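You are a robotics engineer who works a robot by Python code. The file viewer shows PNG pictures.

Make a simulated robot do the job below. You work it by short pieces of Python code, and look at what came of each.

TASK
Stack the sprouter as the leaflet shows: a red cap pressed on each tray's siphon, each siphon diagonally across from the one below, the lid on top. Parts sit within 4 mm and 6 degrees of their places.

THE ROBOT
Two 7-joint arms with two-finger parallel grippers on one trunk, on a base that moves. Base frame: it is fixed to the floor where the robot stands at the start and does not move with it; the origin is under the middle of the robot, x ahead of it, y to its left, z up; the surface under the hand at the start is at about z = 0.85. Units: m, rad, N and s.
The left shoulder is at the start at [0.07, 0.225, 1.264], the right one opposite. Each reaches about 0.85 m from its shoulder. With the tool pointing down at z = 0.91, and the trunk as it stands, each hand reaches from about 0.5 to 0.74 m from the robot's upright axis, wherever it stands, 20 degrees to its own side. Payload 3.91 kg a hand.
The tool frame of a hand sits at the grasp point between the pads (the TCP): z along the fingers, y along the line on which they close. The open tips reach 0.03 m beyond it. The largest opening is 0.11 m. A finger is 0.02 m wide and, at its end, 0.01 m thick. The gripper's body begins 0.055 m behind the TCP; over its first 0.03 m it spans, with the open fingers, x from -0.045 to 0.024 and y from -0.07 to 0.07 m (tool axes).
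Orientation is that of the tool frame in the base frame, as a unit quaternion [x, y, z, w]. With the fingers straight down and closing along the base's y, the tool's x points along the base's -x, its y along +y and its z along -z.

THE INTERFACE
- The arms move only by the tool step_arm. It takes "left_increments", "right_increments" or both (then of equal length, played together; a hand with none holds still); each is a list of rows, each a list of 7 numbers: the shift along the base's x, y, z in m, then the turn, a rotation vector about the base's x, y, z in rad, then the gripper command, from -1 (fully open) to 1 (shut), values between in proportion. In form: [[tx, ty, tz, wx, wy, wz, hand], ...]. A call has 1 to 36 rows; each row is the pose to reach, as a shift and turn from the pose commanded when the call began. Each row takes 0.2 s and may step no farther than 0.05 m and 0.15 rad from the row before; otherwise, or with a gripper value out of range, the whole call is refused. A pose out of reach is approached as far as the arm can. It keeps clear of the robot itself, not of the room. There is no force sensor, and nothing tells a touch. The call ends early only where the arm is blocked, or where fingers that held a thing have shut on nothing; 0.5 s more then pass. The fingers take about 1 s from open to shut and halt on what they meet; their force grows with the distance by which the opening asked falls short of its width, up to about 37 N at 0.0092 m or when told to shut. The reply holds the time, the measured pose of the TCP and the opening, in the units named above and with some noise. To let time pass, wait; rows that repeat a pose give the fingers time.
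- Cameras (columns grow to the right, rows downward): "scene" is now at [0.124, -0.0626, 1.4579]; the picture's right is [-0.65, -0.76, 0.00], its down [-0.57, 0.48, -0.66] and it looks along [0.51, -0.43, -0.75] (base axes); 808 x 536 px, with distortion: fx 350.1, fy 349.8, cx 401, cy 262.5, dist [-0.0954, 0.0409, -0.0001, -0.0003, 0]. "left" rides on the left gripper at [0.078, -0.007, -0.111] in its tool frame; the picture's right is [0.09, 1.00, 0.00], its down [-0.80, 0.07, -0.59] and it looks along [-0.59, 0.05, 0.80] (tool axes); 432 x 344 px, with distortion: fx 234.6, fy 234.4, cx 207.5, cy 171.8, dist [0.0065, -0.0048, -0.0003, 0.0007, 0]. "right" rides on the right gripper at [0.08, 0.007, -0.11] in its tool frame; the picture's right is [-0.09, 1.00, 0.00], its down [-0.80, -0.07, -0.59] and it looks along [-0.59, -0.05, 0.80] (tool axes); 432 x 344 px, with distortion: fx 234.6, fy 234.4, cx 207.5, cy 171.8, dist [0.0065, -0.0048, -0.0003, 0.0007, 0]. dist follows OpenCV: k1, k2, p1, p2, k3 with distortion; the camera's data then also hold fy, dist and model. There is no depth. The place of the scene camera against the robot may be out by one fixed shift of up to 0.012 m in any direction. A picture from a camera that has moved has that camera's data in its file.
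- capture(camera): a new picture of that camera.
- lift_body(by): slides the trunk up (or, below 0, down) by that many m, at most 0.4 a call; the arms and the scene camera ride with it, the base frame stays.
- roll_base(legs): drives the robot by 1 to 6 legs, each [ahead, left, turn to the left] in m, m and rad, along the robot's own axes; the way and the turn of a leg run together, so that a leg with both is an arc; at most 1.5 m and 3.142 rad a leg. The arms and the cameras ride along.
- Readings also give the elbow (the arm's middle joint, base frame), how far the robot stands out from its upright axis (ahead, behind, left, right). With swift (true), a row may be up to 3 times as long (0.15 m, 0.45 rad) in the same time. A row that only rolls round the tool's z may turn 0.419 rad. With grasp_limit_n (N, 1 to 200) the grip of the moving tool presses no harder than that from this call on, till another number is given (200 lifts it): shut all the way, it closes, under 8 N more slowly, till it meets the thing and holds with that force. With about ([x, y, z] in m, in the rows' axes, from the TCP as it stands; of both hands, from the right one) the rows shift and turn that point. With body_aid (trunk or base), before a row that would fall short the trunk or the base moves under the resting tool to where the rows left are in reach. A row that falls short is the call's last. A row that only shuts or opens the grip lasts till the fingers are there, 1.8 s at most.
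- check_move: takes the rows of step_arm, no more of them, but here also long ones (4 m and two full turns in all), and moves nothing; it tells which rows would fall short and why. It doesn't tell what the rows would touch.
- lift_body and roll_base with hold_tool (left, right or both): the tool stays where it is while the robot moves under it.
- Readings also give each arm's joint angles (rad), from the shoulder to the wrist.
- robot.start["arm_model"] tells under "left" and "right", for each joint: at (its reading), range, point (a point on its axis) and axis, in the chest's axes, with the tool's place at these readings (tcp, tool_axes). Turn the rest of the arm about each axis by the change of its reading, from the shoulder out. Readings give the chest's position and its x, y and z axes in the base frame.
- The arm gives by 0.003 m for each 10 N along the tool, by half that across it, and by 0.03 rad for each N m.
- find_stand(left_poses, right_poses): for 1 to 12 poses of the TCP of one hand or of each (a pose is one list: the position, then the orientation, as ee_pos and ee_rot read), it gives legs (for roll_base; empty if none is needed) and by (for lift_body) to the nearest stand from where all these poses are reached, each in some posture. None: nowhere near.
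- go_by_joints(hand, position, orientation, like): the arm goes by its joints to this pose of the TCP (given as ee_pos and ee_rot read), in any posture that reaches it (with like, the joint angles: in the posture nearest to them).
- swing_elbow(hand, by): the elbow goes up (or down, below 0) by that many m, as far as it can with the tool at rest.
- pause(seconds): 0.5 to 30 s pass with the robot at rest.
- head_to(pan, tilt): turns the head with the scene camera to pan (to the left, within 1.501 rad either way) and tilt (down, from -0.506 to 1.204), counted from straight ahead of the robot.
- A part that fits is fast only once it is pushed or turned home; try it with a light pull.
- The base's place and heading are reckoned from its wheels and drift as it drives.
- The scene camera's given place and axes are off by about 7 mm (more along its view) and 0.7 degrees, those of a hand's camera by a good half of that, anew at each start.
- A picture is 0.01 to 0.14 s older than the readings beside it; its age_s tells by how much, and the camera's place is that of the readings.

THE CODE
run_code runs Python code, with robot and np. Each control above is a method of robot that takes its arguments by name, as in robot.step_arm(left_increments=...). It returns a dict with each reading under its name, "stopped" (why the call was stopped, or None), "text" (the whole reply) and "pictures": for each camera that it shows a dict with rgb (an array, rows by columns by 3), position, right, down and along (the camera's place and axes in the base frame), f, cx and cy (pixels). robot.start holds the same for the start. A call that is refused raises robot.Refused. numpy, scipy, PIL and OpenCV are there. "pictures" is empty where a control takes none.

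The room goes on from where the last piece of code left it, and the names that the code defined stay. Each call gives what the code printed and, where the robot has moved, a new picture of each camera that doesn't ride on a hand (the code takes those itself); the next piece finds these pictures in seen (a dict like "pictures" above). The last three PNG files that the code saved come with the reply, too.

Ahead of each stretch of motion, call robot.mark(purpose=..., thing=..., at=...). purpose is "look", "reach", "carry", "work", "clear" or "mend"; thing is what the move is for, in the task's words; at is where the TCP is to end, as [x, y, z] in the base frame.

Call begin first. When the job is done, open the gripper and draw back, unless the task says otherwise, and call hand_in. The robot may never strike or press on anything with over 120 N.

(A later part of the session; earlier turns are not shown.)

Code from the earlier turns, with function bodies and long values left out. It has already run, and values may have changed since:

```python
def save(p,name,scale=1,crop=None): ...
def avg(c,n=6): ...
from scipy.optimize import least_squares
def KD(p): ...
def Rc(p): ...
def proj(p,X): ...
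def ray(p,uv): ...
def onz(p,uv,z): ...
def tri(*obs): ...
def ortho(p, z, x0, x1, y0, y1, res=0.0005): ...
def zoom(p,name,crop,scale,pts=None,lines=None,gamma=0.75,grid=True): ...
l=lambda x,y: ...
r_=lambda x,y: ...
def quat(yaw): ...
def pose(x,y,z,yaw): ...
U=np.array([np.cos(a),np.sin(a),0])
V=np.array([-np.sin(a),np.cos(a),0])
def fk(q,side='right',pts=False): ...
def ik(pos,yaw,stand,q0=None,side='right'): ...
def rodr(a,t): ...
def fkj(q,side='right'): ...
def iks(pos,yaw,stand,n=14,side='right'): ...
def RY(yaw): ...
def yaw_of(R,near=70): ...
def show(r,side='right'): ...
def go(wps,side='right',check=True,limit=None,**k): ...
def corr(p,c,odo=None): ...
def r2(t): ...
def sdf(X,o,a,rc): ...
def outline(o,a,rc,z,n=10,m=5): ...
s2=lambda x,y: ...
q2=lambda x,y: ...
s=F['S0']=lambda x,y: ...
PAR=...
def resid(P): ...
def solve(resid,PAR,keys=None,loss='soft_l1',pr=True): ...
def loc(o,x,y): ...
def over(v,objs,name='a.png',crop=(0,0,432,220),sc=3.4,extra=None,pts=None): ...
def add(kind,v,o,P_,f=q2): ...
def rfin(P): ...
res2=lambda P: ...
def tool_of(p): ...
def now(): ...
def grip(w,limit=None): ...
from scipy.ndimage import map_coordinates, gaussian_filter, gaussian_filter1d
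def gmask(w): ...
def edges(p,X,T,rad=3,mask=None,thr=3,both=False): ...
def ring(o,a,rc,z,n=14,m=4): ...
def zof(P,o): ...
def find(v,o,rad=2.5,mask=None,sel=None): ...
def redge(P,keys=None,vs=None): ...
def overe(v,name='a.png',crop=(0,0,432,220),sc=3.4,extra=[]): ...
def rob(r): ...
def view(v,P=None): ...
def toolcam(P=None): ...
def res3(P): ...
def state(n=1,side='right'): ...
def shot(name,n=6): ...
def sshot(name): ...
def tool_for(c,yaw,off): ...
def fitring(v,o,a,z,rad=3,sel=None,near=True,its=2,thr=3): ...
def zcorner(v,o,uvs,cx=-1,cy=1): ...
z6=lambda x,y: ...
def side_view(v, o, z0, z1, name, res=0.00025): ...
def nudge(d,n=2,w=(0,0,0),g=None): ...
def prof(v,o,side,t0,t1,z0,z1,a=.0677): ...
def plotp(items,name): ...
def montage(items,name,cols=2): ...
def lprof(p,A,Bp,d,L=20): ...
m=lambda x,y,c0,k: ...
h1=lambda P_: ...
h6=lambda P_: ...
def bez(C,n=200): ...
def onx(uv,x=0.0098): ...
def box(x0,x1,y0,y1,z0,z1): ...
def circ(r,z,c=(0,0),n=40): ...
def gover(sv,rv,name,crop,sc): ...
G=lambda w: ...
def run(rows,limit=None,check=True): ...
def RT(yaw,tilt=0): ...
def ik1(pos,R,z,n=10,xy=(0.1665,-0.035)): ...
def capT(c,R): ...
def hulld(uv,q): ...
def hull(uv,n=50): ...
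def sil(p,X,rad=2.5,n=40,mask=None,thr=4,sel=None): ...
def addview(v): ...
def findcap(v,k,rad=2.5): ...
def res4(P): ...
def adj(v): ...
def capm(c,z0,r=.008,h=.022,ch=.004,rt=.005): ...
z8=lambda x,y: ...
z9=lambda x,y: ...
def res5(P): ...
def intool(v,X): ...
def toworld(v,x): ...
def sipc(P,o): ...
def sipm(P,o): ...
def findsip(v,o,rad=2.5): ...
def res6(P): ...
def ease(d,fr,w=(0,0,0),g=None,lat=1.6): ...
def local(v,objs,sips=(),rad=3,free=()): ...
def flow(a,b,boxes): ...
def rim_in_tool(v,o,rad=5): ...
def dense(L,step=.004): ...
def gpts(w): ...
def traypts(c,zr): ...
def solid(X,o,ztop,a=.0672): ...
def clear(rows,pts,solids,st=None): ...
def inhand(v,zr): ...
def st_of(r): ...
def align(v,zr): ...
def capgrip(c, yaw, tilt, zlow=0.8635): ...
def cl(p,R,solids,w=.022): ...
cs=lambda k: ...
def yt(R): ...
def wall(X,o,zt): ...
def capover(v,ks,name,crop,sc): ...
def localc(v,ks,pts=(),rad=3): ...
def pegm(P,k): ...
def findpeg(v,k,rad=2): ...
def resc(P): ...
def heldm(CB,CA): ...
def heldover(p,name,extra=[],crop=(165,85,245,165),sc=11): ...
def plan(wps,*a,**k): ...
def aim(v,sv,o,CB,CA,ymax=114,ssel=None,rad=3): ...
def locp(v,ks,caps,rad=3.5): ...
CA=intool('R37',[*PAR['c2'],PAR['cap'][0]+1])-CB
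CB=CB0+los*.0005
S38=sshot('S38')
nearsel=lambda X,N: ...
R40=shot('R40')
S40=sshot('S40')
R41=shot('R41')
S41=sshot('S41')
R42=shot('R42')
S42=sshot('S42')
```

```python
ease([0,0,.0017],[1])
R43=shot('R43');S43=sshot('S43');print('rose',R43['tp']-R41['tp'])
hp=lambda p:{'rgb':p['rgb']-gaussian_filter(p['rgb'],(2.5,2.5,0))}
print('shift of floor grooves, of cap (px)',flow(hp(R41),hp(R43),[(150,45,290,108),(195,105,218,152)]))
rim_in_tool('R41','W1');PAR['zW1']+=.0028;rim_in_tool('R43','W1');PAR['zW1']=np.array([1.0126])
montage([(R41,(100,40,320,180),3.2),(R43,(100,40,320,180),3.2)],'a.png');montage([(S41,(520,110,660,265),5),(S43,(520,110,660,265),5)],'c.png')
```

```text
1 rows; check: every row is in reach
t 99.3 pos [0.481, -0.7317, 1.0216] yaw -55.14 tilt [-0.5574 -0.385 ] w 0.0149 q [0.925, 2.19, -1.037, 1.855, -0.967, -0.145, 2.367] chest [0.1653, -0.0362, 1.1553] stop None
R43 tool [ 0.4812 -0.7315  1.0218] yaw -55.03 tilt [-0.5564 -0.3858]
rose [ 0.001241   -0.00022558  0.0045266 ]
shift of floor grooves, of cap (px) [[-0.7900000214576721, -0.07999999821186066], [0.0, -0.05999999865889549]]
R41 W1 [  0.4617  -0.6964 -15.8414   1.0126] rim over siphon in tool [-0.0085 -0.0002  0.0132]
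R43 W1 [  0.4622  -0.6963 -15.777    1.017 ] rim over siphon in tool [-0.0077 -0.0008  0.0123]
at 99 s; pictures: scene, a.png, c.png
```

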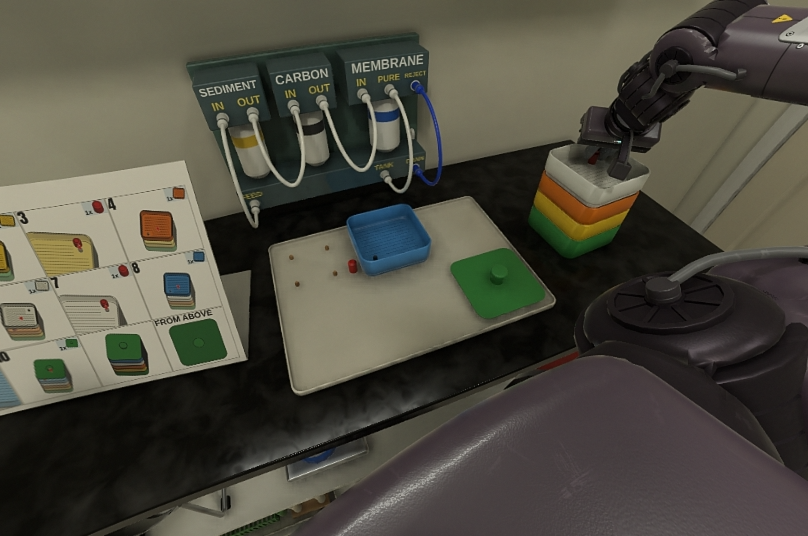

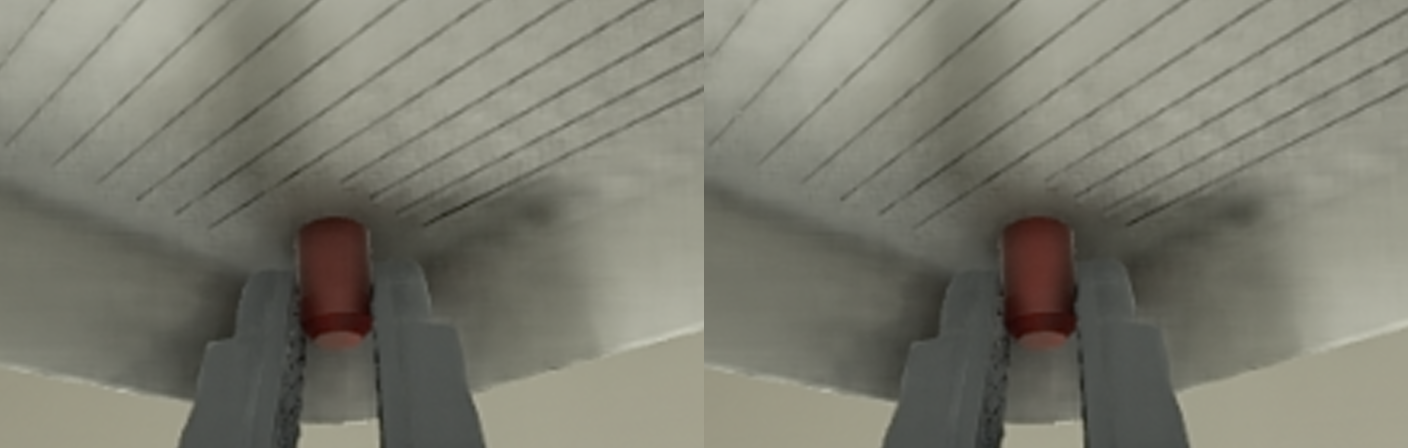

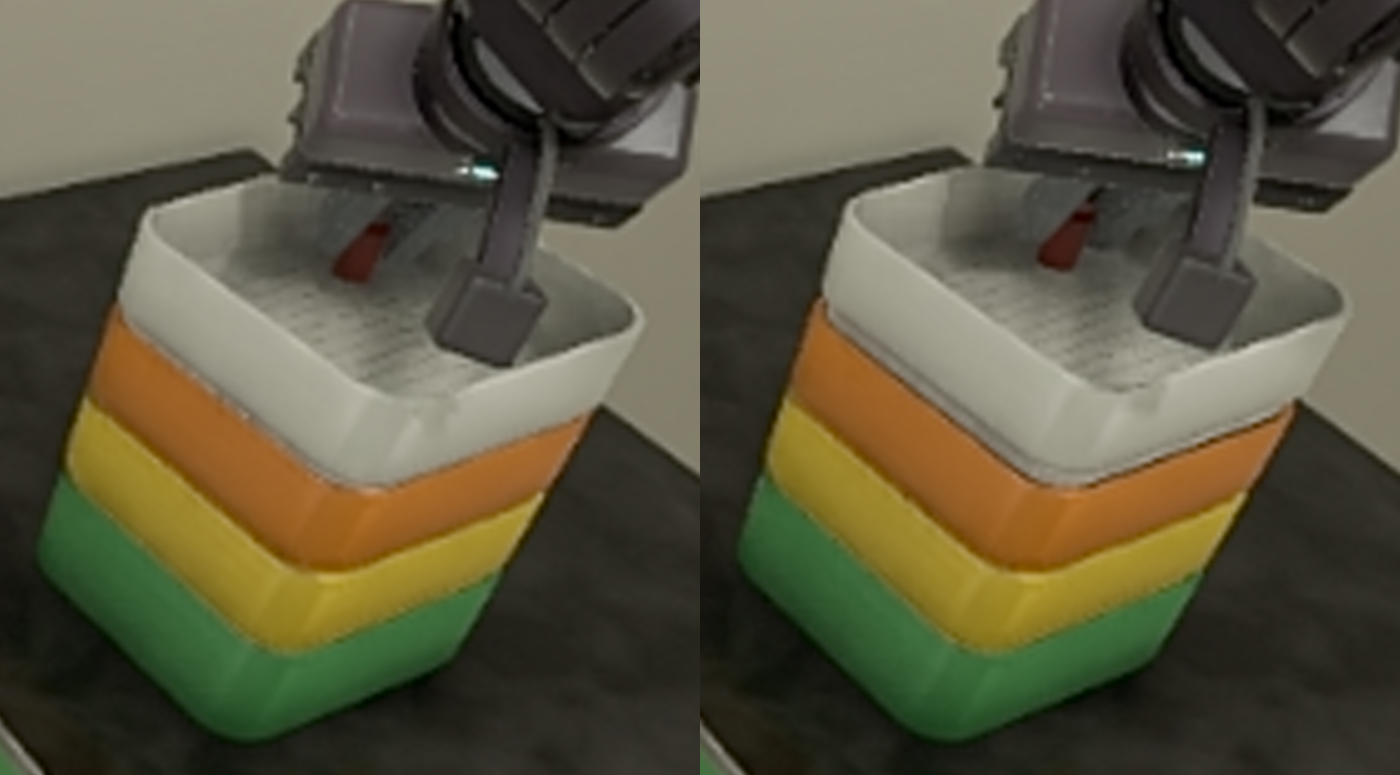

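```python
ease([-.0005,.0001,-.0048],[.6,1])
R44=shot('R44');S44=sshot('S44');print(R44['tp']-R41['tp']);o=rim_in_tool('R44','W1')
montage([(S38,(520,110,660,265),5),(S44,(520,110,660,265),5)],'c.png')
p0=state()[0];g=loc('U',-.0657,0);yw=PAR['U'][2]+90
mk=lambda p0:[(p0+[-.006,.009,.055],-55,.0215,39),((*(p0[:2]*.45+g*.55-.02*U[:2]),1.07),10,.024,5),((*(g-.008*U[:2]-.02*V[:2]),.99),yw-5,.024),((*g,0.95),yw,.024)]
rows=plan(mk(p0));clear(rows[3:],gpts(.022),{'U':(PAR['U'],.8975),'W1':(PAR['W1'],1.0126)});run(rows,check='only')
```

```text
2 rows; check: every row is in reach
t 100.0 pos [0.4797, -0.7309, 1.0177] yaw -55.23 tilt [-0.5577 -0.389 ] w 0.0149 q [0.93, 2.194, -1.054, 1.864, -0.951, -0.152, 2.368] chest [0.1653, -0.036, 1.1553] stop None
R44 tool [ 0.4793 -0.7308  1.0177] yaw -55.17 tilt [-0.5579 -0.3886]
[-0.0007123   0.00047635  0.00043113]
R44 W1 [  0.4615  -0.6959 -16.0801   1.0128] rim over siphon in tool [-0.0084 -0.0002  0.013 ]
clearance (m,row) {'hose': (0.0304, 18), 'leaflet': (0.2233, 19), 'U': (0.0225, 19), 'W1': (-0.0068, 1)}
22 rows; check: every row is in reach
at 100 s; pictures: scene, c.png
```

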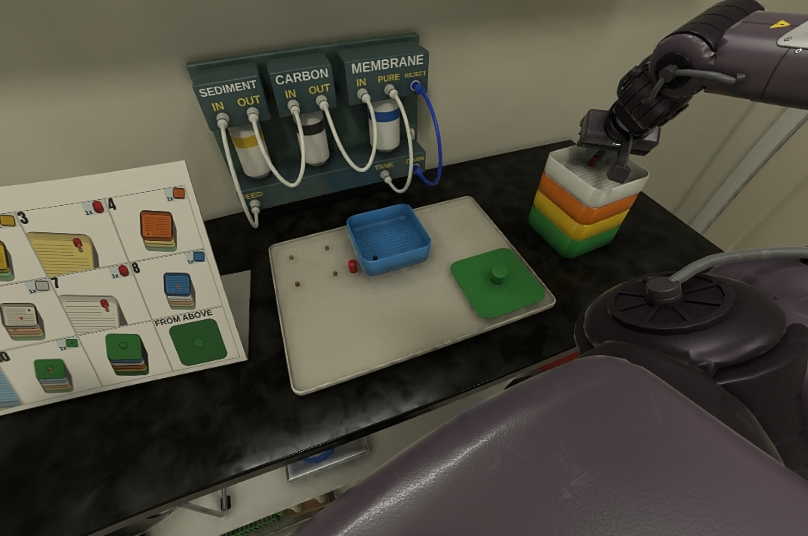

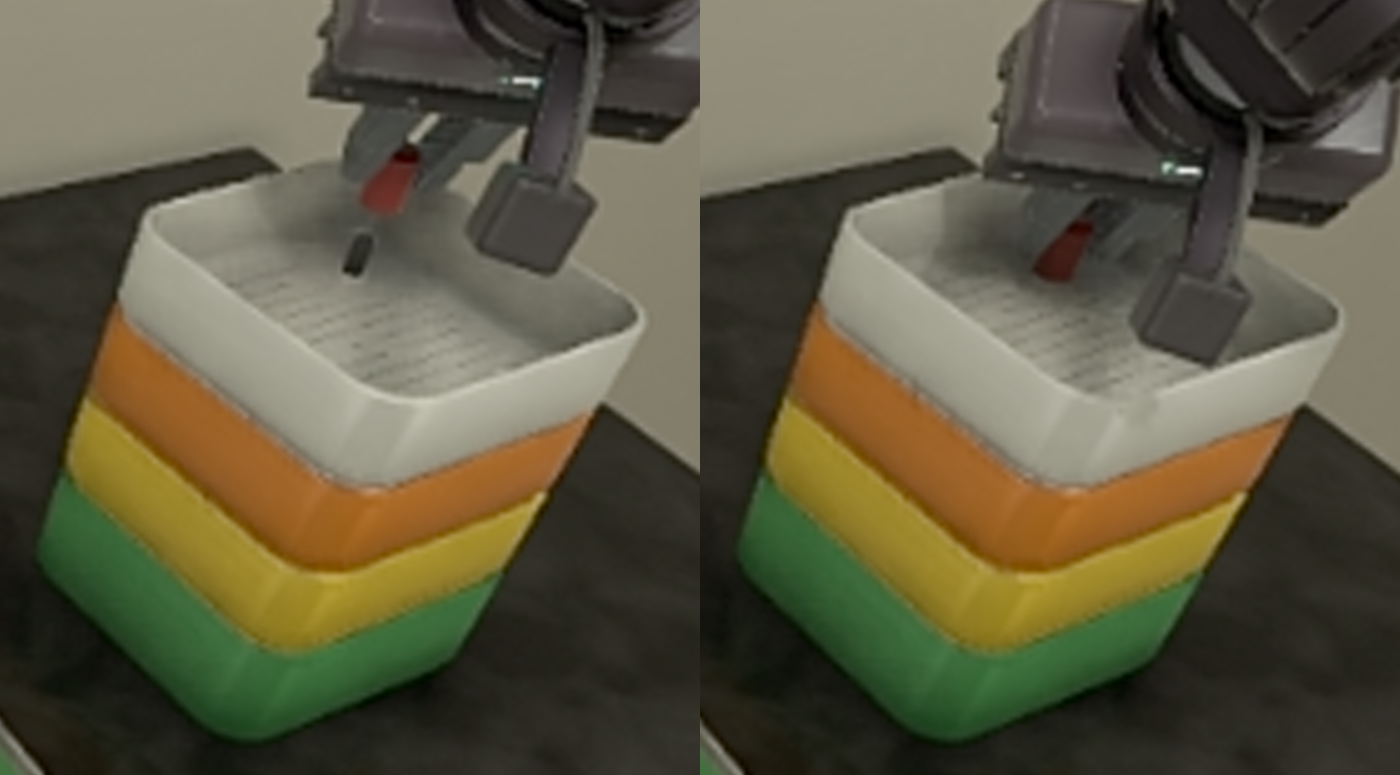

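```python
robot.mark(purpose='clear',thing='red cap',at=[*map(float,p0+[-.006,.009,.055])])
grip(.0215);p0=state()[0]
robot.mark(purpose='reach',thing='blue tray',at=[*map(float,g),0.902])
r=run(plan(mk(p0)))
if r:
    R45=shot('R45');S45=sshot('S45');local('R45',['U']);overe('R45','b.png');print(adj('R45'));zoom(S45,'c.png',(380,40,680,290),4)
```

```text
t 100.9 pos [0.4794, -0.7314, 1.0174] yaw -55.25 tilt [-0.5552 -0.3882] w 0.0217 q [0.93, 2.194, -1.056, 1.864, -0.953, -0.152, 2.368] chest [0.1653, -0.0361, 1.1553] stop None
22 rows; check: every row is in reach
t 106.4 pos [0.6084, -0.3551, 0.9496] yaw 69.96 tilt [0.0005 0.0028] w 0.0251 q [-0.524, 2.356, 0.36, 1.974, -1.007, 0.482, 1.244] chest [0.1661, -0.035, 1.1538] stop None
R45 tool [ 0.6076 -0.3554  0.9489] yaw 70.01 tilt [0.0008 0.0025]
R45 d [-0.0005 -0.0008 -0.0006  0.0001 -0.0004 -0.0001] rms 0.38 60
[ 0.00008905 -0.00118085 -0.00004519]
at 106 s; pictures: scene, b.png, c.png
```

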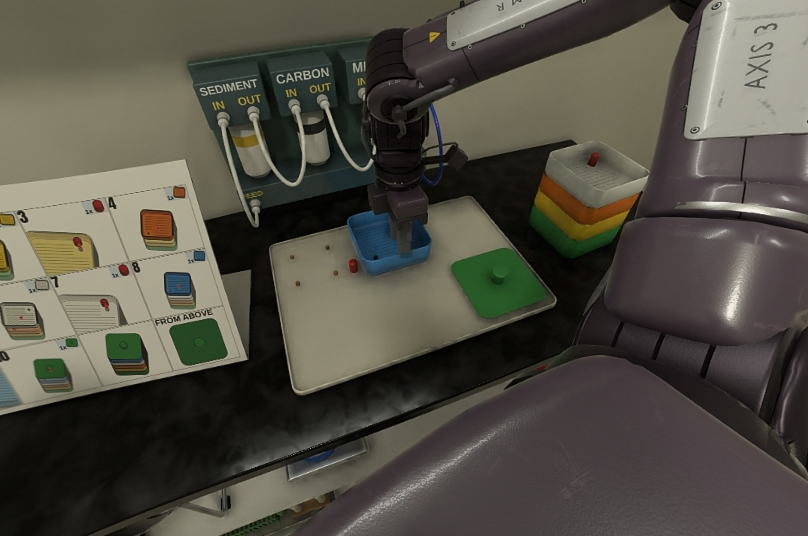

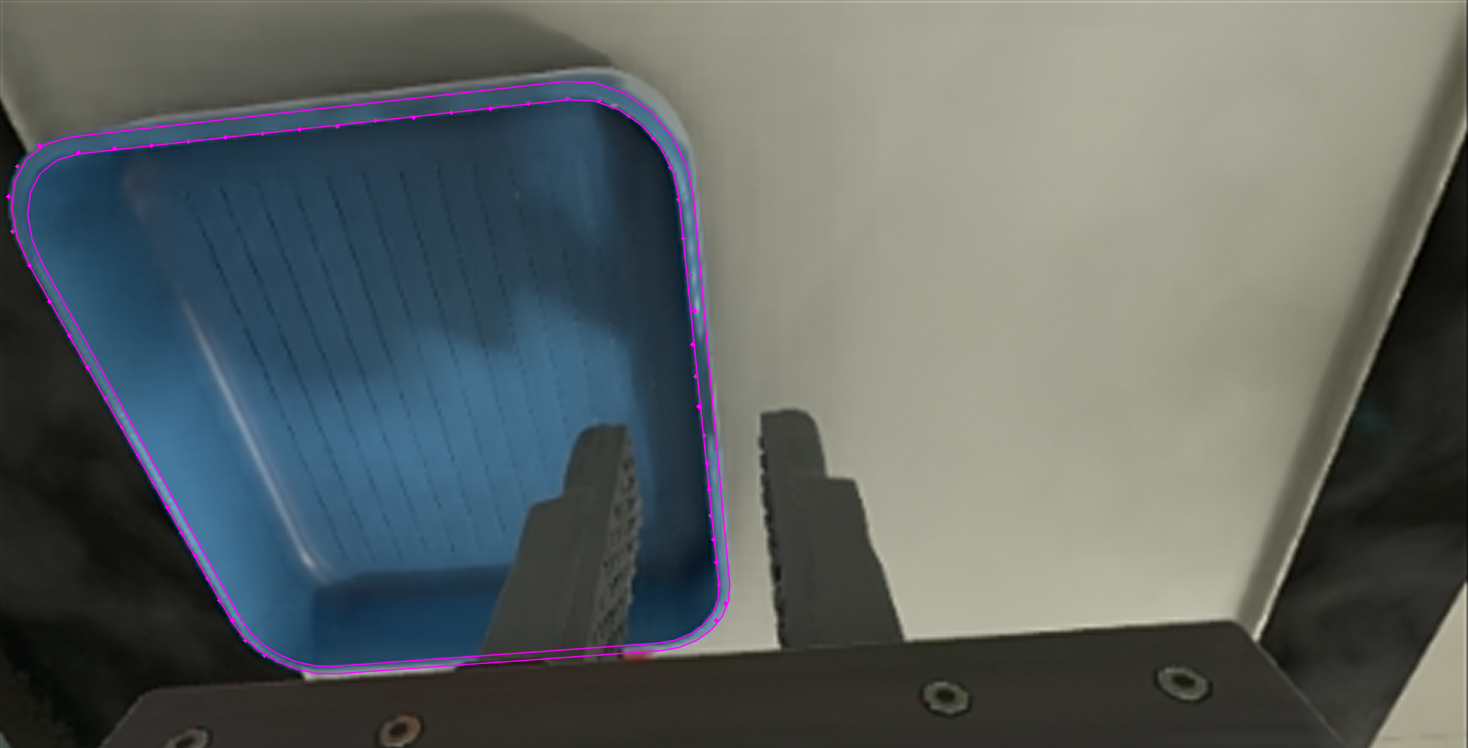

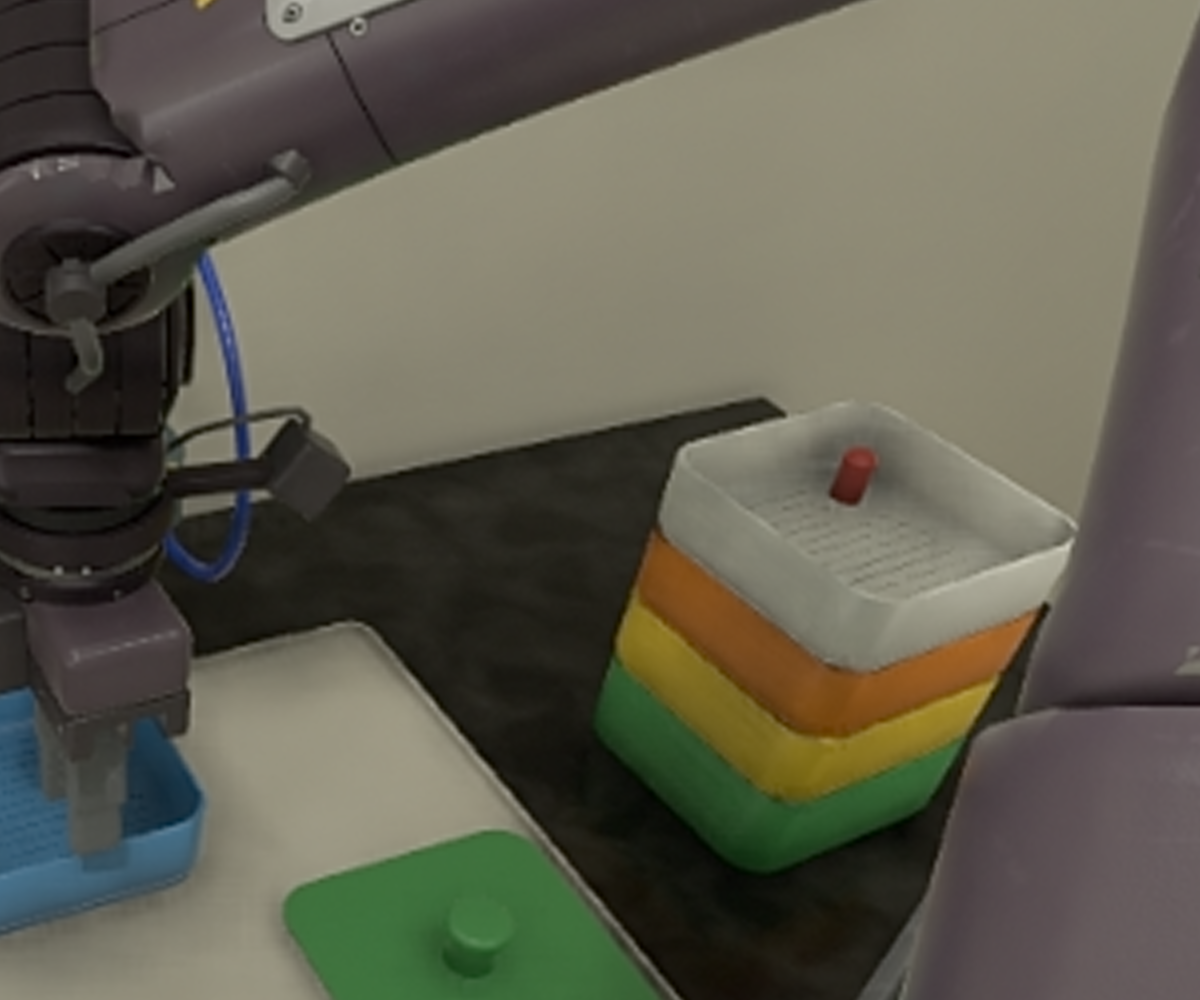

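```python
t=g-adj('R45')[:2]
r=run(plan([((*t,0.902),yw,.02)],acc=.01));st=state();r=grip(0.0);R46=shot('R46')
zr=R46['tp'][2]-.8973;IH,A=inhand('R46',zr);zoom(R46,'a.png',(0,0,432,220),3.4,pts=A[1])
PAR['W1']=np.array([.4616,-.6962,-15.8])
p0=st[0];yb=74.35;t=tool_for(PAR['W1'],yb,IH);zh=1.0126+.038+zr+.013
path=[(p0+[0,0,.012]-.004*U-.002*V,yw,0),(p0+[0,0,.055]-.075*U-.02*V,yw,0),(p0+[0,0,.182]-.09*U-.17*V,72,0),((*t,p0[2]+.185),yb,0),((*t,zh),yb,0)]
rows=plan(path,st=st,blend=.04);clear(rows,np.r_[gpts(.003),traypts(IH,zr)],{'knob':(PAR['D'],.89,.015),'W1':(PAR['W1'],1.0126),'c4':cs('c4')});run(rows,check='only')
```

```text
5 rows; check: every row is in reach
t 108.0 pos [0.6049, -0.3536, 0.903] yaw 70.46 tilt [0.0005 0.0028] w 0.0216 q [-0.644, 2.347, 0.353, 1.974, -0.927, 0.382, 1.262] chest [0.1661, -0.035, 1.1538] stop None
t 108.7 pos [0.6053, -0.3548, 0.9027] yaw 70.46 tilt [0.0005 0.0028] w 0.0024 q [-0.642, 2.347, 0.351, 1.972, -0.929, 0.384, 1.26] chest [0.1661, -0.035, 1.1538] stop None
R46 tool [ 0.6053 -0.3547  0.9029] yaw 70.50 tilt [0.0003 0.0032]
 fit [ 0.6674 -0.3762 70.4825] n 30 med mm 0.07
in hand [-0.0004 -0.0657  0.0056] -0.02
clearance (m,row) {'hose': (0.0221, 2), 'leaflet': (0.1989, 1), 'knob': (0.0542, 5), 'W1': (0.0094, 15), 'c4': (0.006, 1)}
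15 rows; check: every row is in reach
at 109 s; pictures: scene, a.png
```

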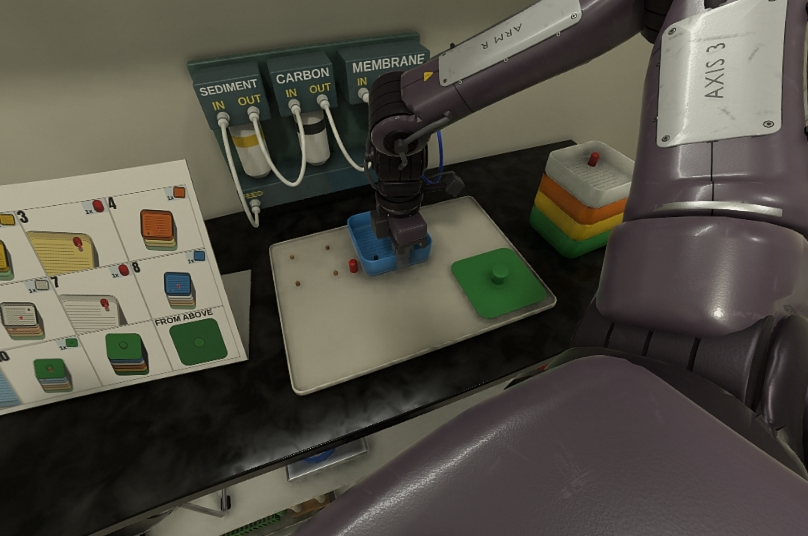

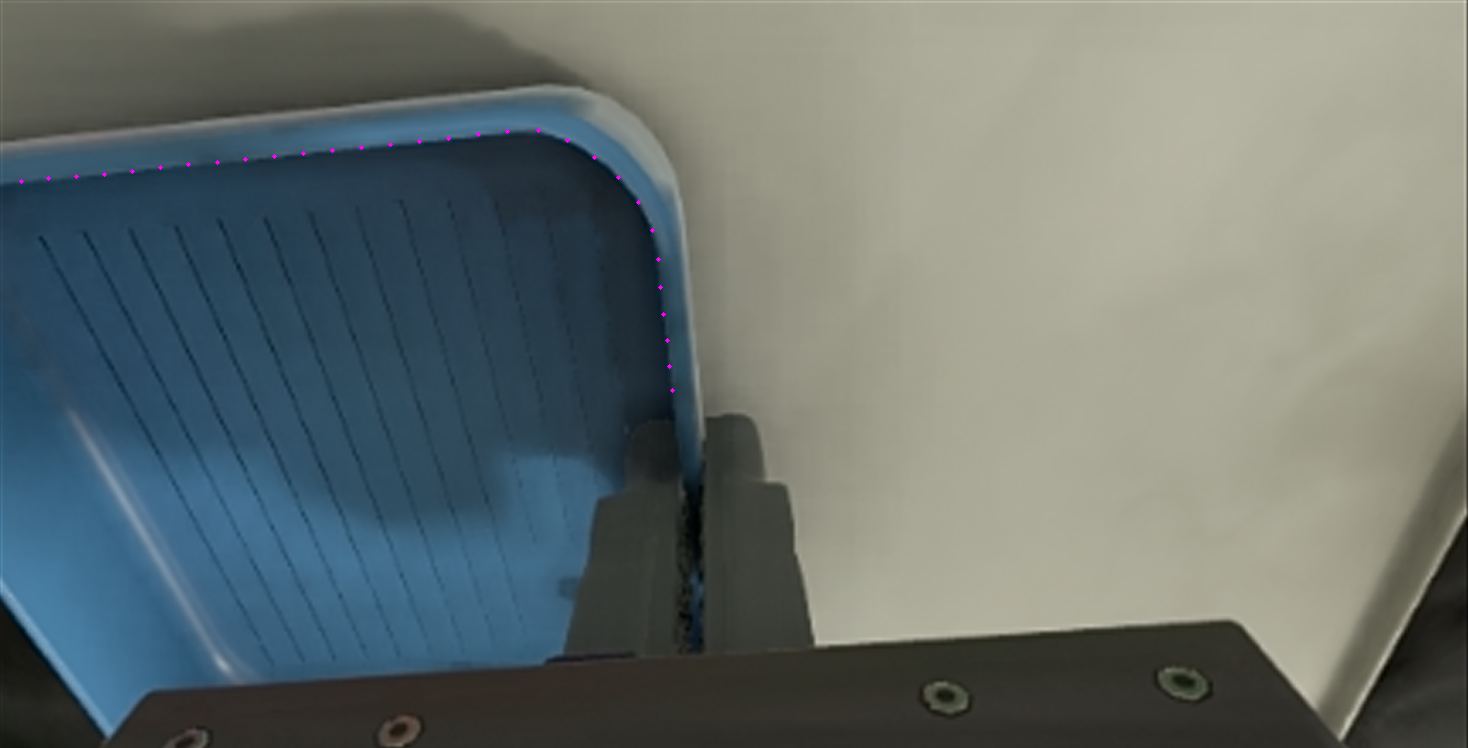

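```python
robot.mark(purpose='carry',thing='blue tray',at=[*map(float,t),float(zh-.013)])
r=run(rows)
R47=shot('R47');S47=sshot('S47');off,zrim=align('R47',zr);E_=fitring('R47',PAR['W1'],.0672,1.0126-.032,rad=1.5);zoom(S47,'b.png',(515,70,695,265),5)
```

```text
15 rows; check: every row is in reach
t 112.2 pos [0.3992, -0.6787, 1.0695] yaw 74.31 tilt [ 0.0008 -0.0044] w 0.0023 q [0.323, 2.41, -0.766, 1.583, -1.248, 0.78, -0.042] chest [0.1661, -0.035, 1.1556] stop None
R47 tool [ 0.3994 -0.6799  1.0686] yaw 74.29 tilt [ 0.     -0.0033]
 fit [ 0.4628 -0.6973 74.3994] n 30 med mm 0.07
in hand [-0.0004 -0.0657  0.0056] 0.11
 fit [ 0.4632 -0.6974 74.1814] n 34 med mm 0.06
 fit [  0.4628  -0.6951 -15.7794] n 54 med mm 0.17
base - tray wall foot [ -0.0004   0.0023 -89.9608]  base - rim [ -0.       0.0022 -90.1788] rim z 1.0632
 fit [  0.4601  -0.6985 -12.3302] n 15 med mm 0.34
at 112 s; pictures: scene, a.png, b.png
```

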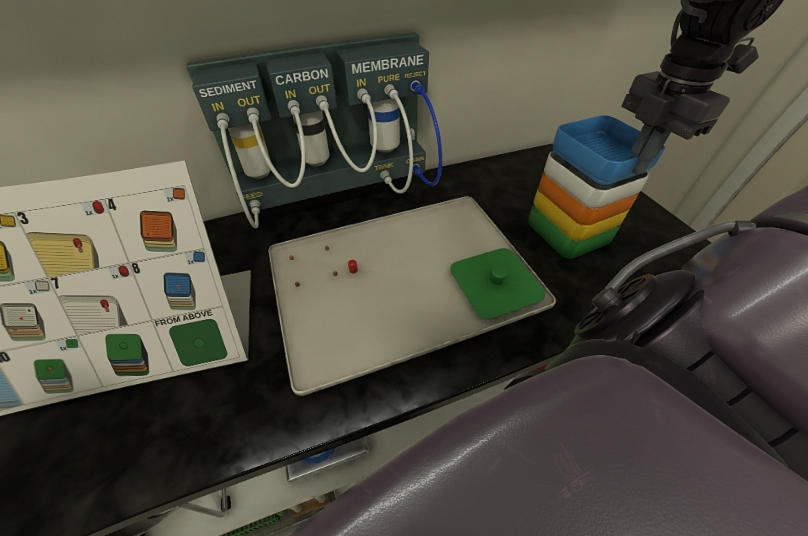

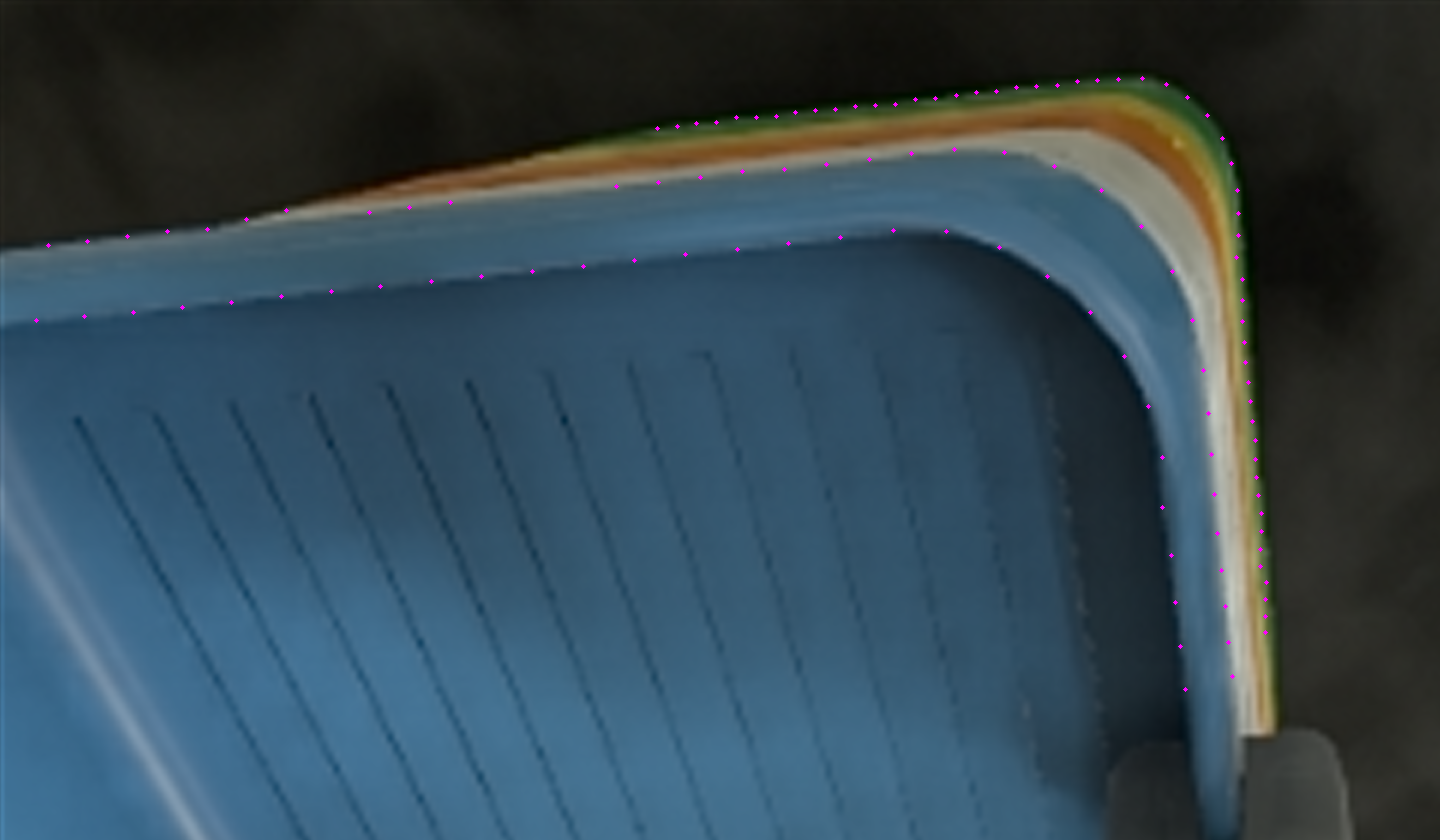

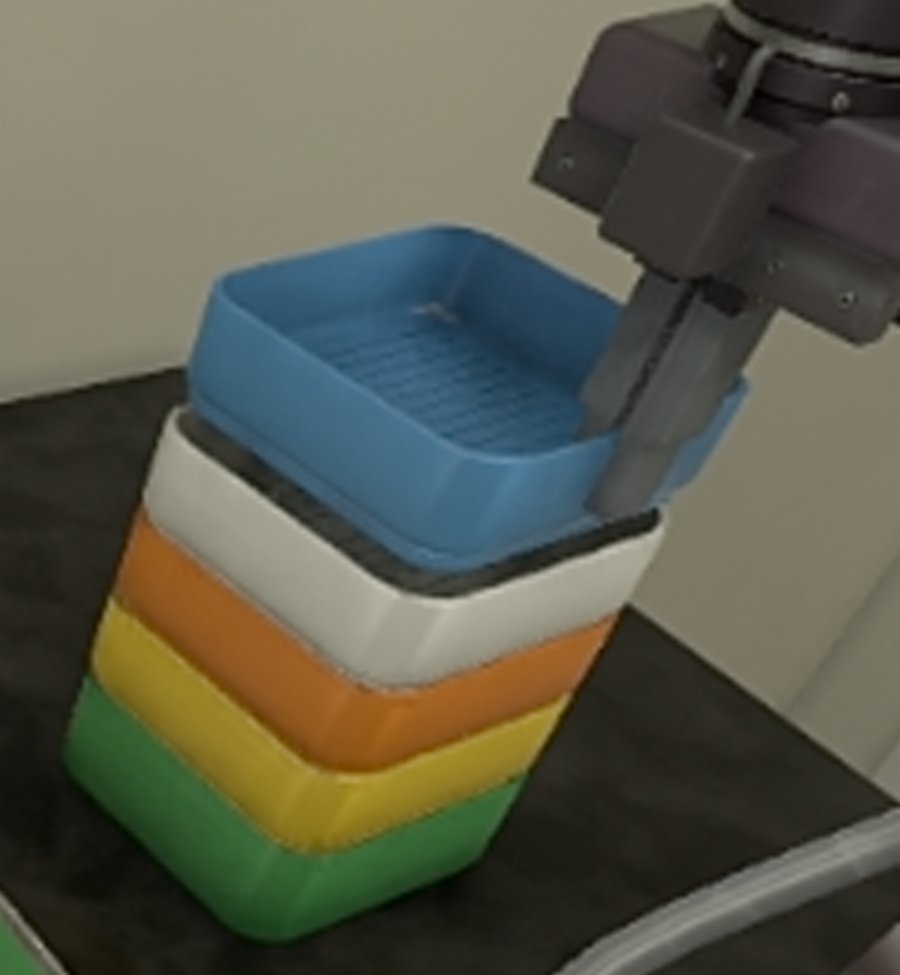

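```python
Wp=onz(view('R47'),np.array([(500,181),(700,160),(900,140),(1030,128),(1226,350),(1240,520),(1252,680)])/6,1.0126-.032)
o=least_squares(lambda q:sdf(Wp,q,.0672,.0215)/.0003,PAR['W1'],x_scale=[.001,.001,1]).x;print(o.round(4))
d=(o[:2]+PAR['W1'][:2])/2-[.463,-.69735];print(d);assert np.abs(d).max()<.003
ease([*d,-.0148],[.25,.55,.82,1],w=(0,.003,-.001),lat=3)
R48=shot('R48');S48=sshot('S48');off,zrim=align('R48',zr);zoom(S48,'b.png',(515,70,695,265),5)
B=PAR['B'];plotp([(v+' left',prof(v,B,90,-.04,.04,.88,1.07,.0672)) for v in('S47','S48')]+[(v+' front',prof(v,B,180,-.045,-.025,.88,1.07,.0672)) for v in('S47','S48')],'c.png')
```

```text
[  0.4631  -0.6959 -16.0911]
[-0.00064152  0.00129481]
4 rows; check: every row is in reach
t 113.4 pos [0.3986, -0.6793, 1.0551] yaw 74.15 tilt [-0.0016 -0.0012] w 0.0023 q [0.33, 2.403, -0.791, 1.614, -1.204, 0.759, -0.005] chest [0.1643, -0.0359, 1.1545] stop None
R48 tool [ 0.3981 -0.6794  1.0548] yaw 74.27 tilt [-0.0008 -0.0003]
 fit [ 0.4615 -0.6969 74.3588] n 30 med mm 0.05
in hand [-0.0004 -0.0658  0.0056] 0.09
 fit [ 0.4618 -0.6971 73.9307] n 36 med mm 0.09
 fit [  0.4609  -0.6963 -15.8077] n 51 med mm 0.18
base - tray wall foot [ -0.0009   0.0008 -89.7384]  base - rim [ -0.0006   0.0005 -90.1665] rim z 1.0492
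at 113 s; pictures: scene, a.png, b.png, c.png
```

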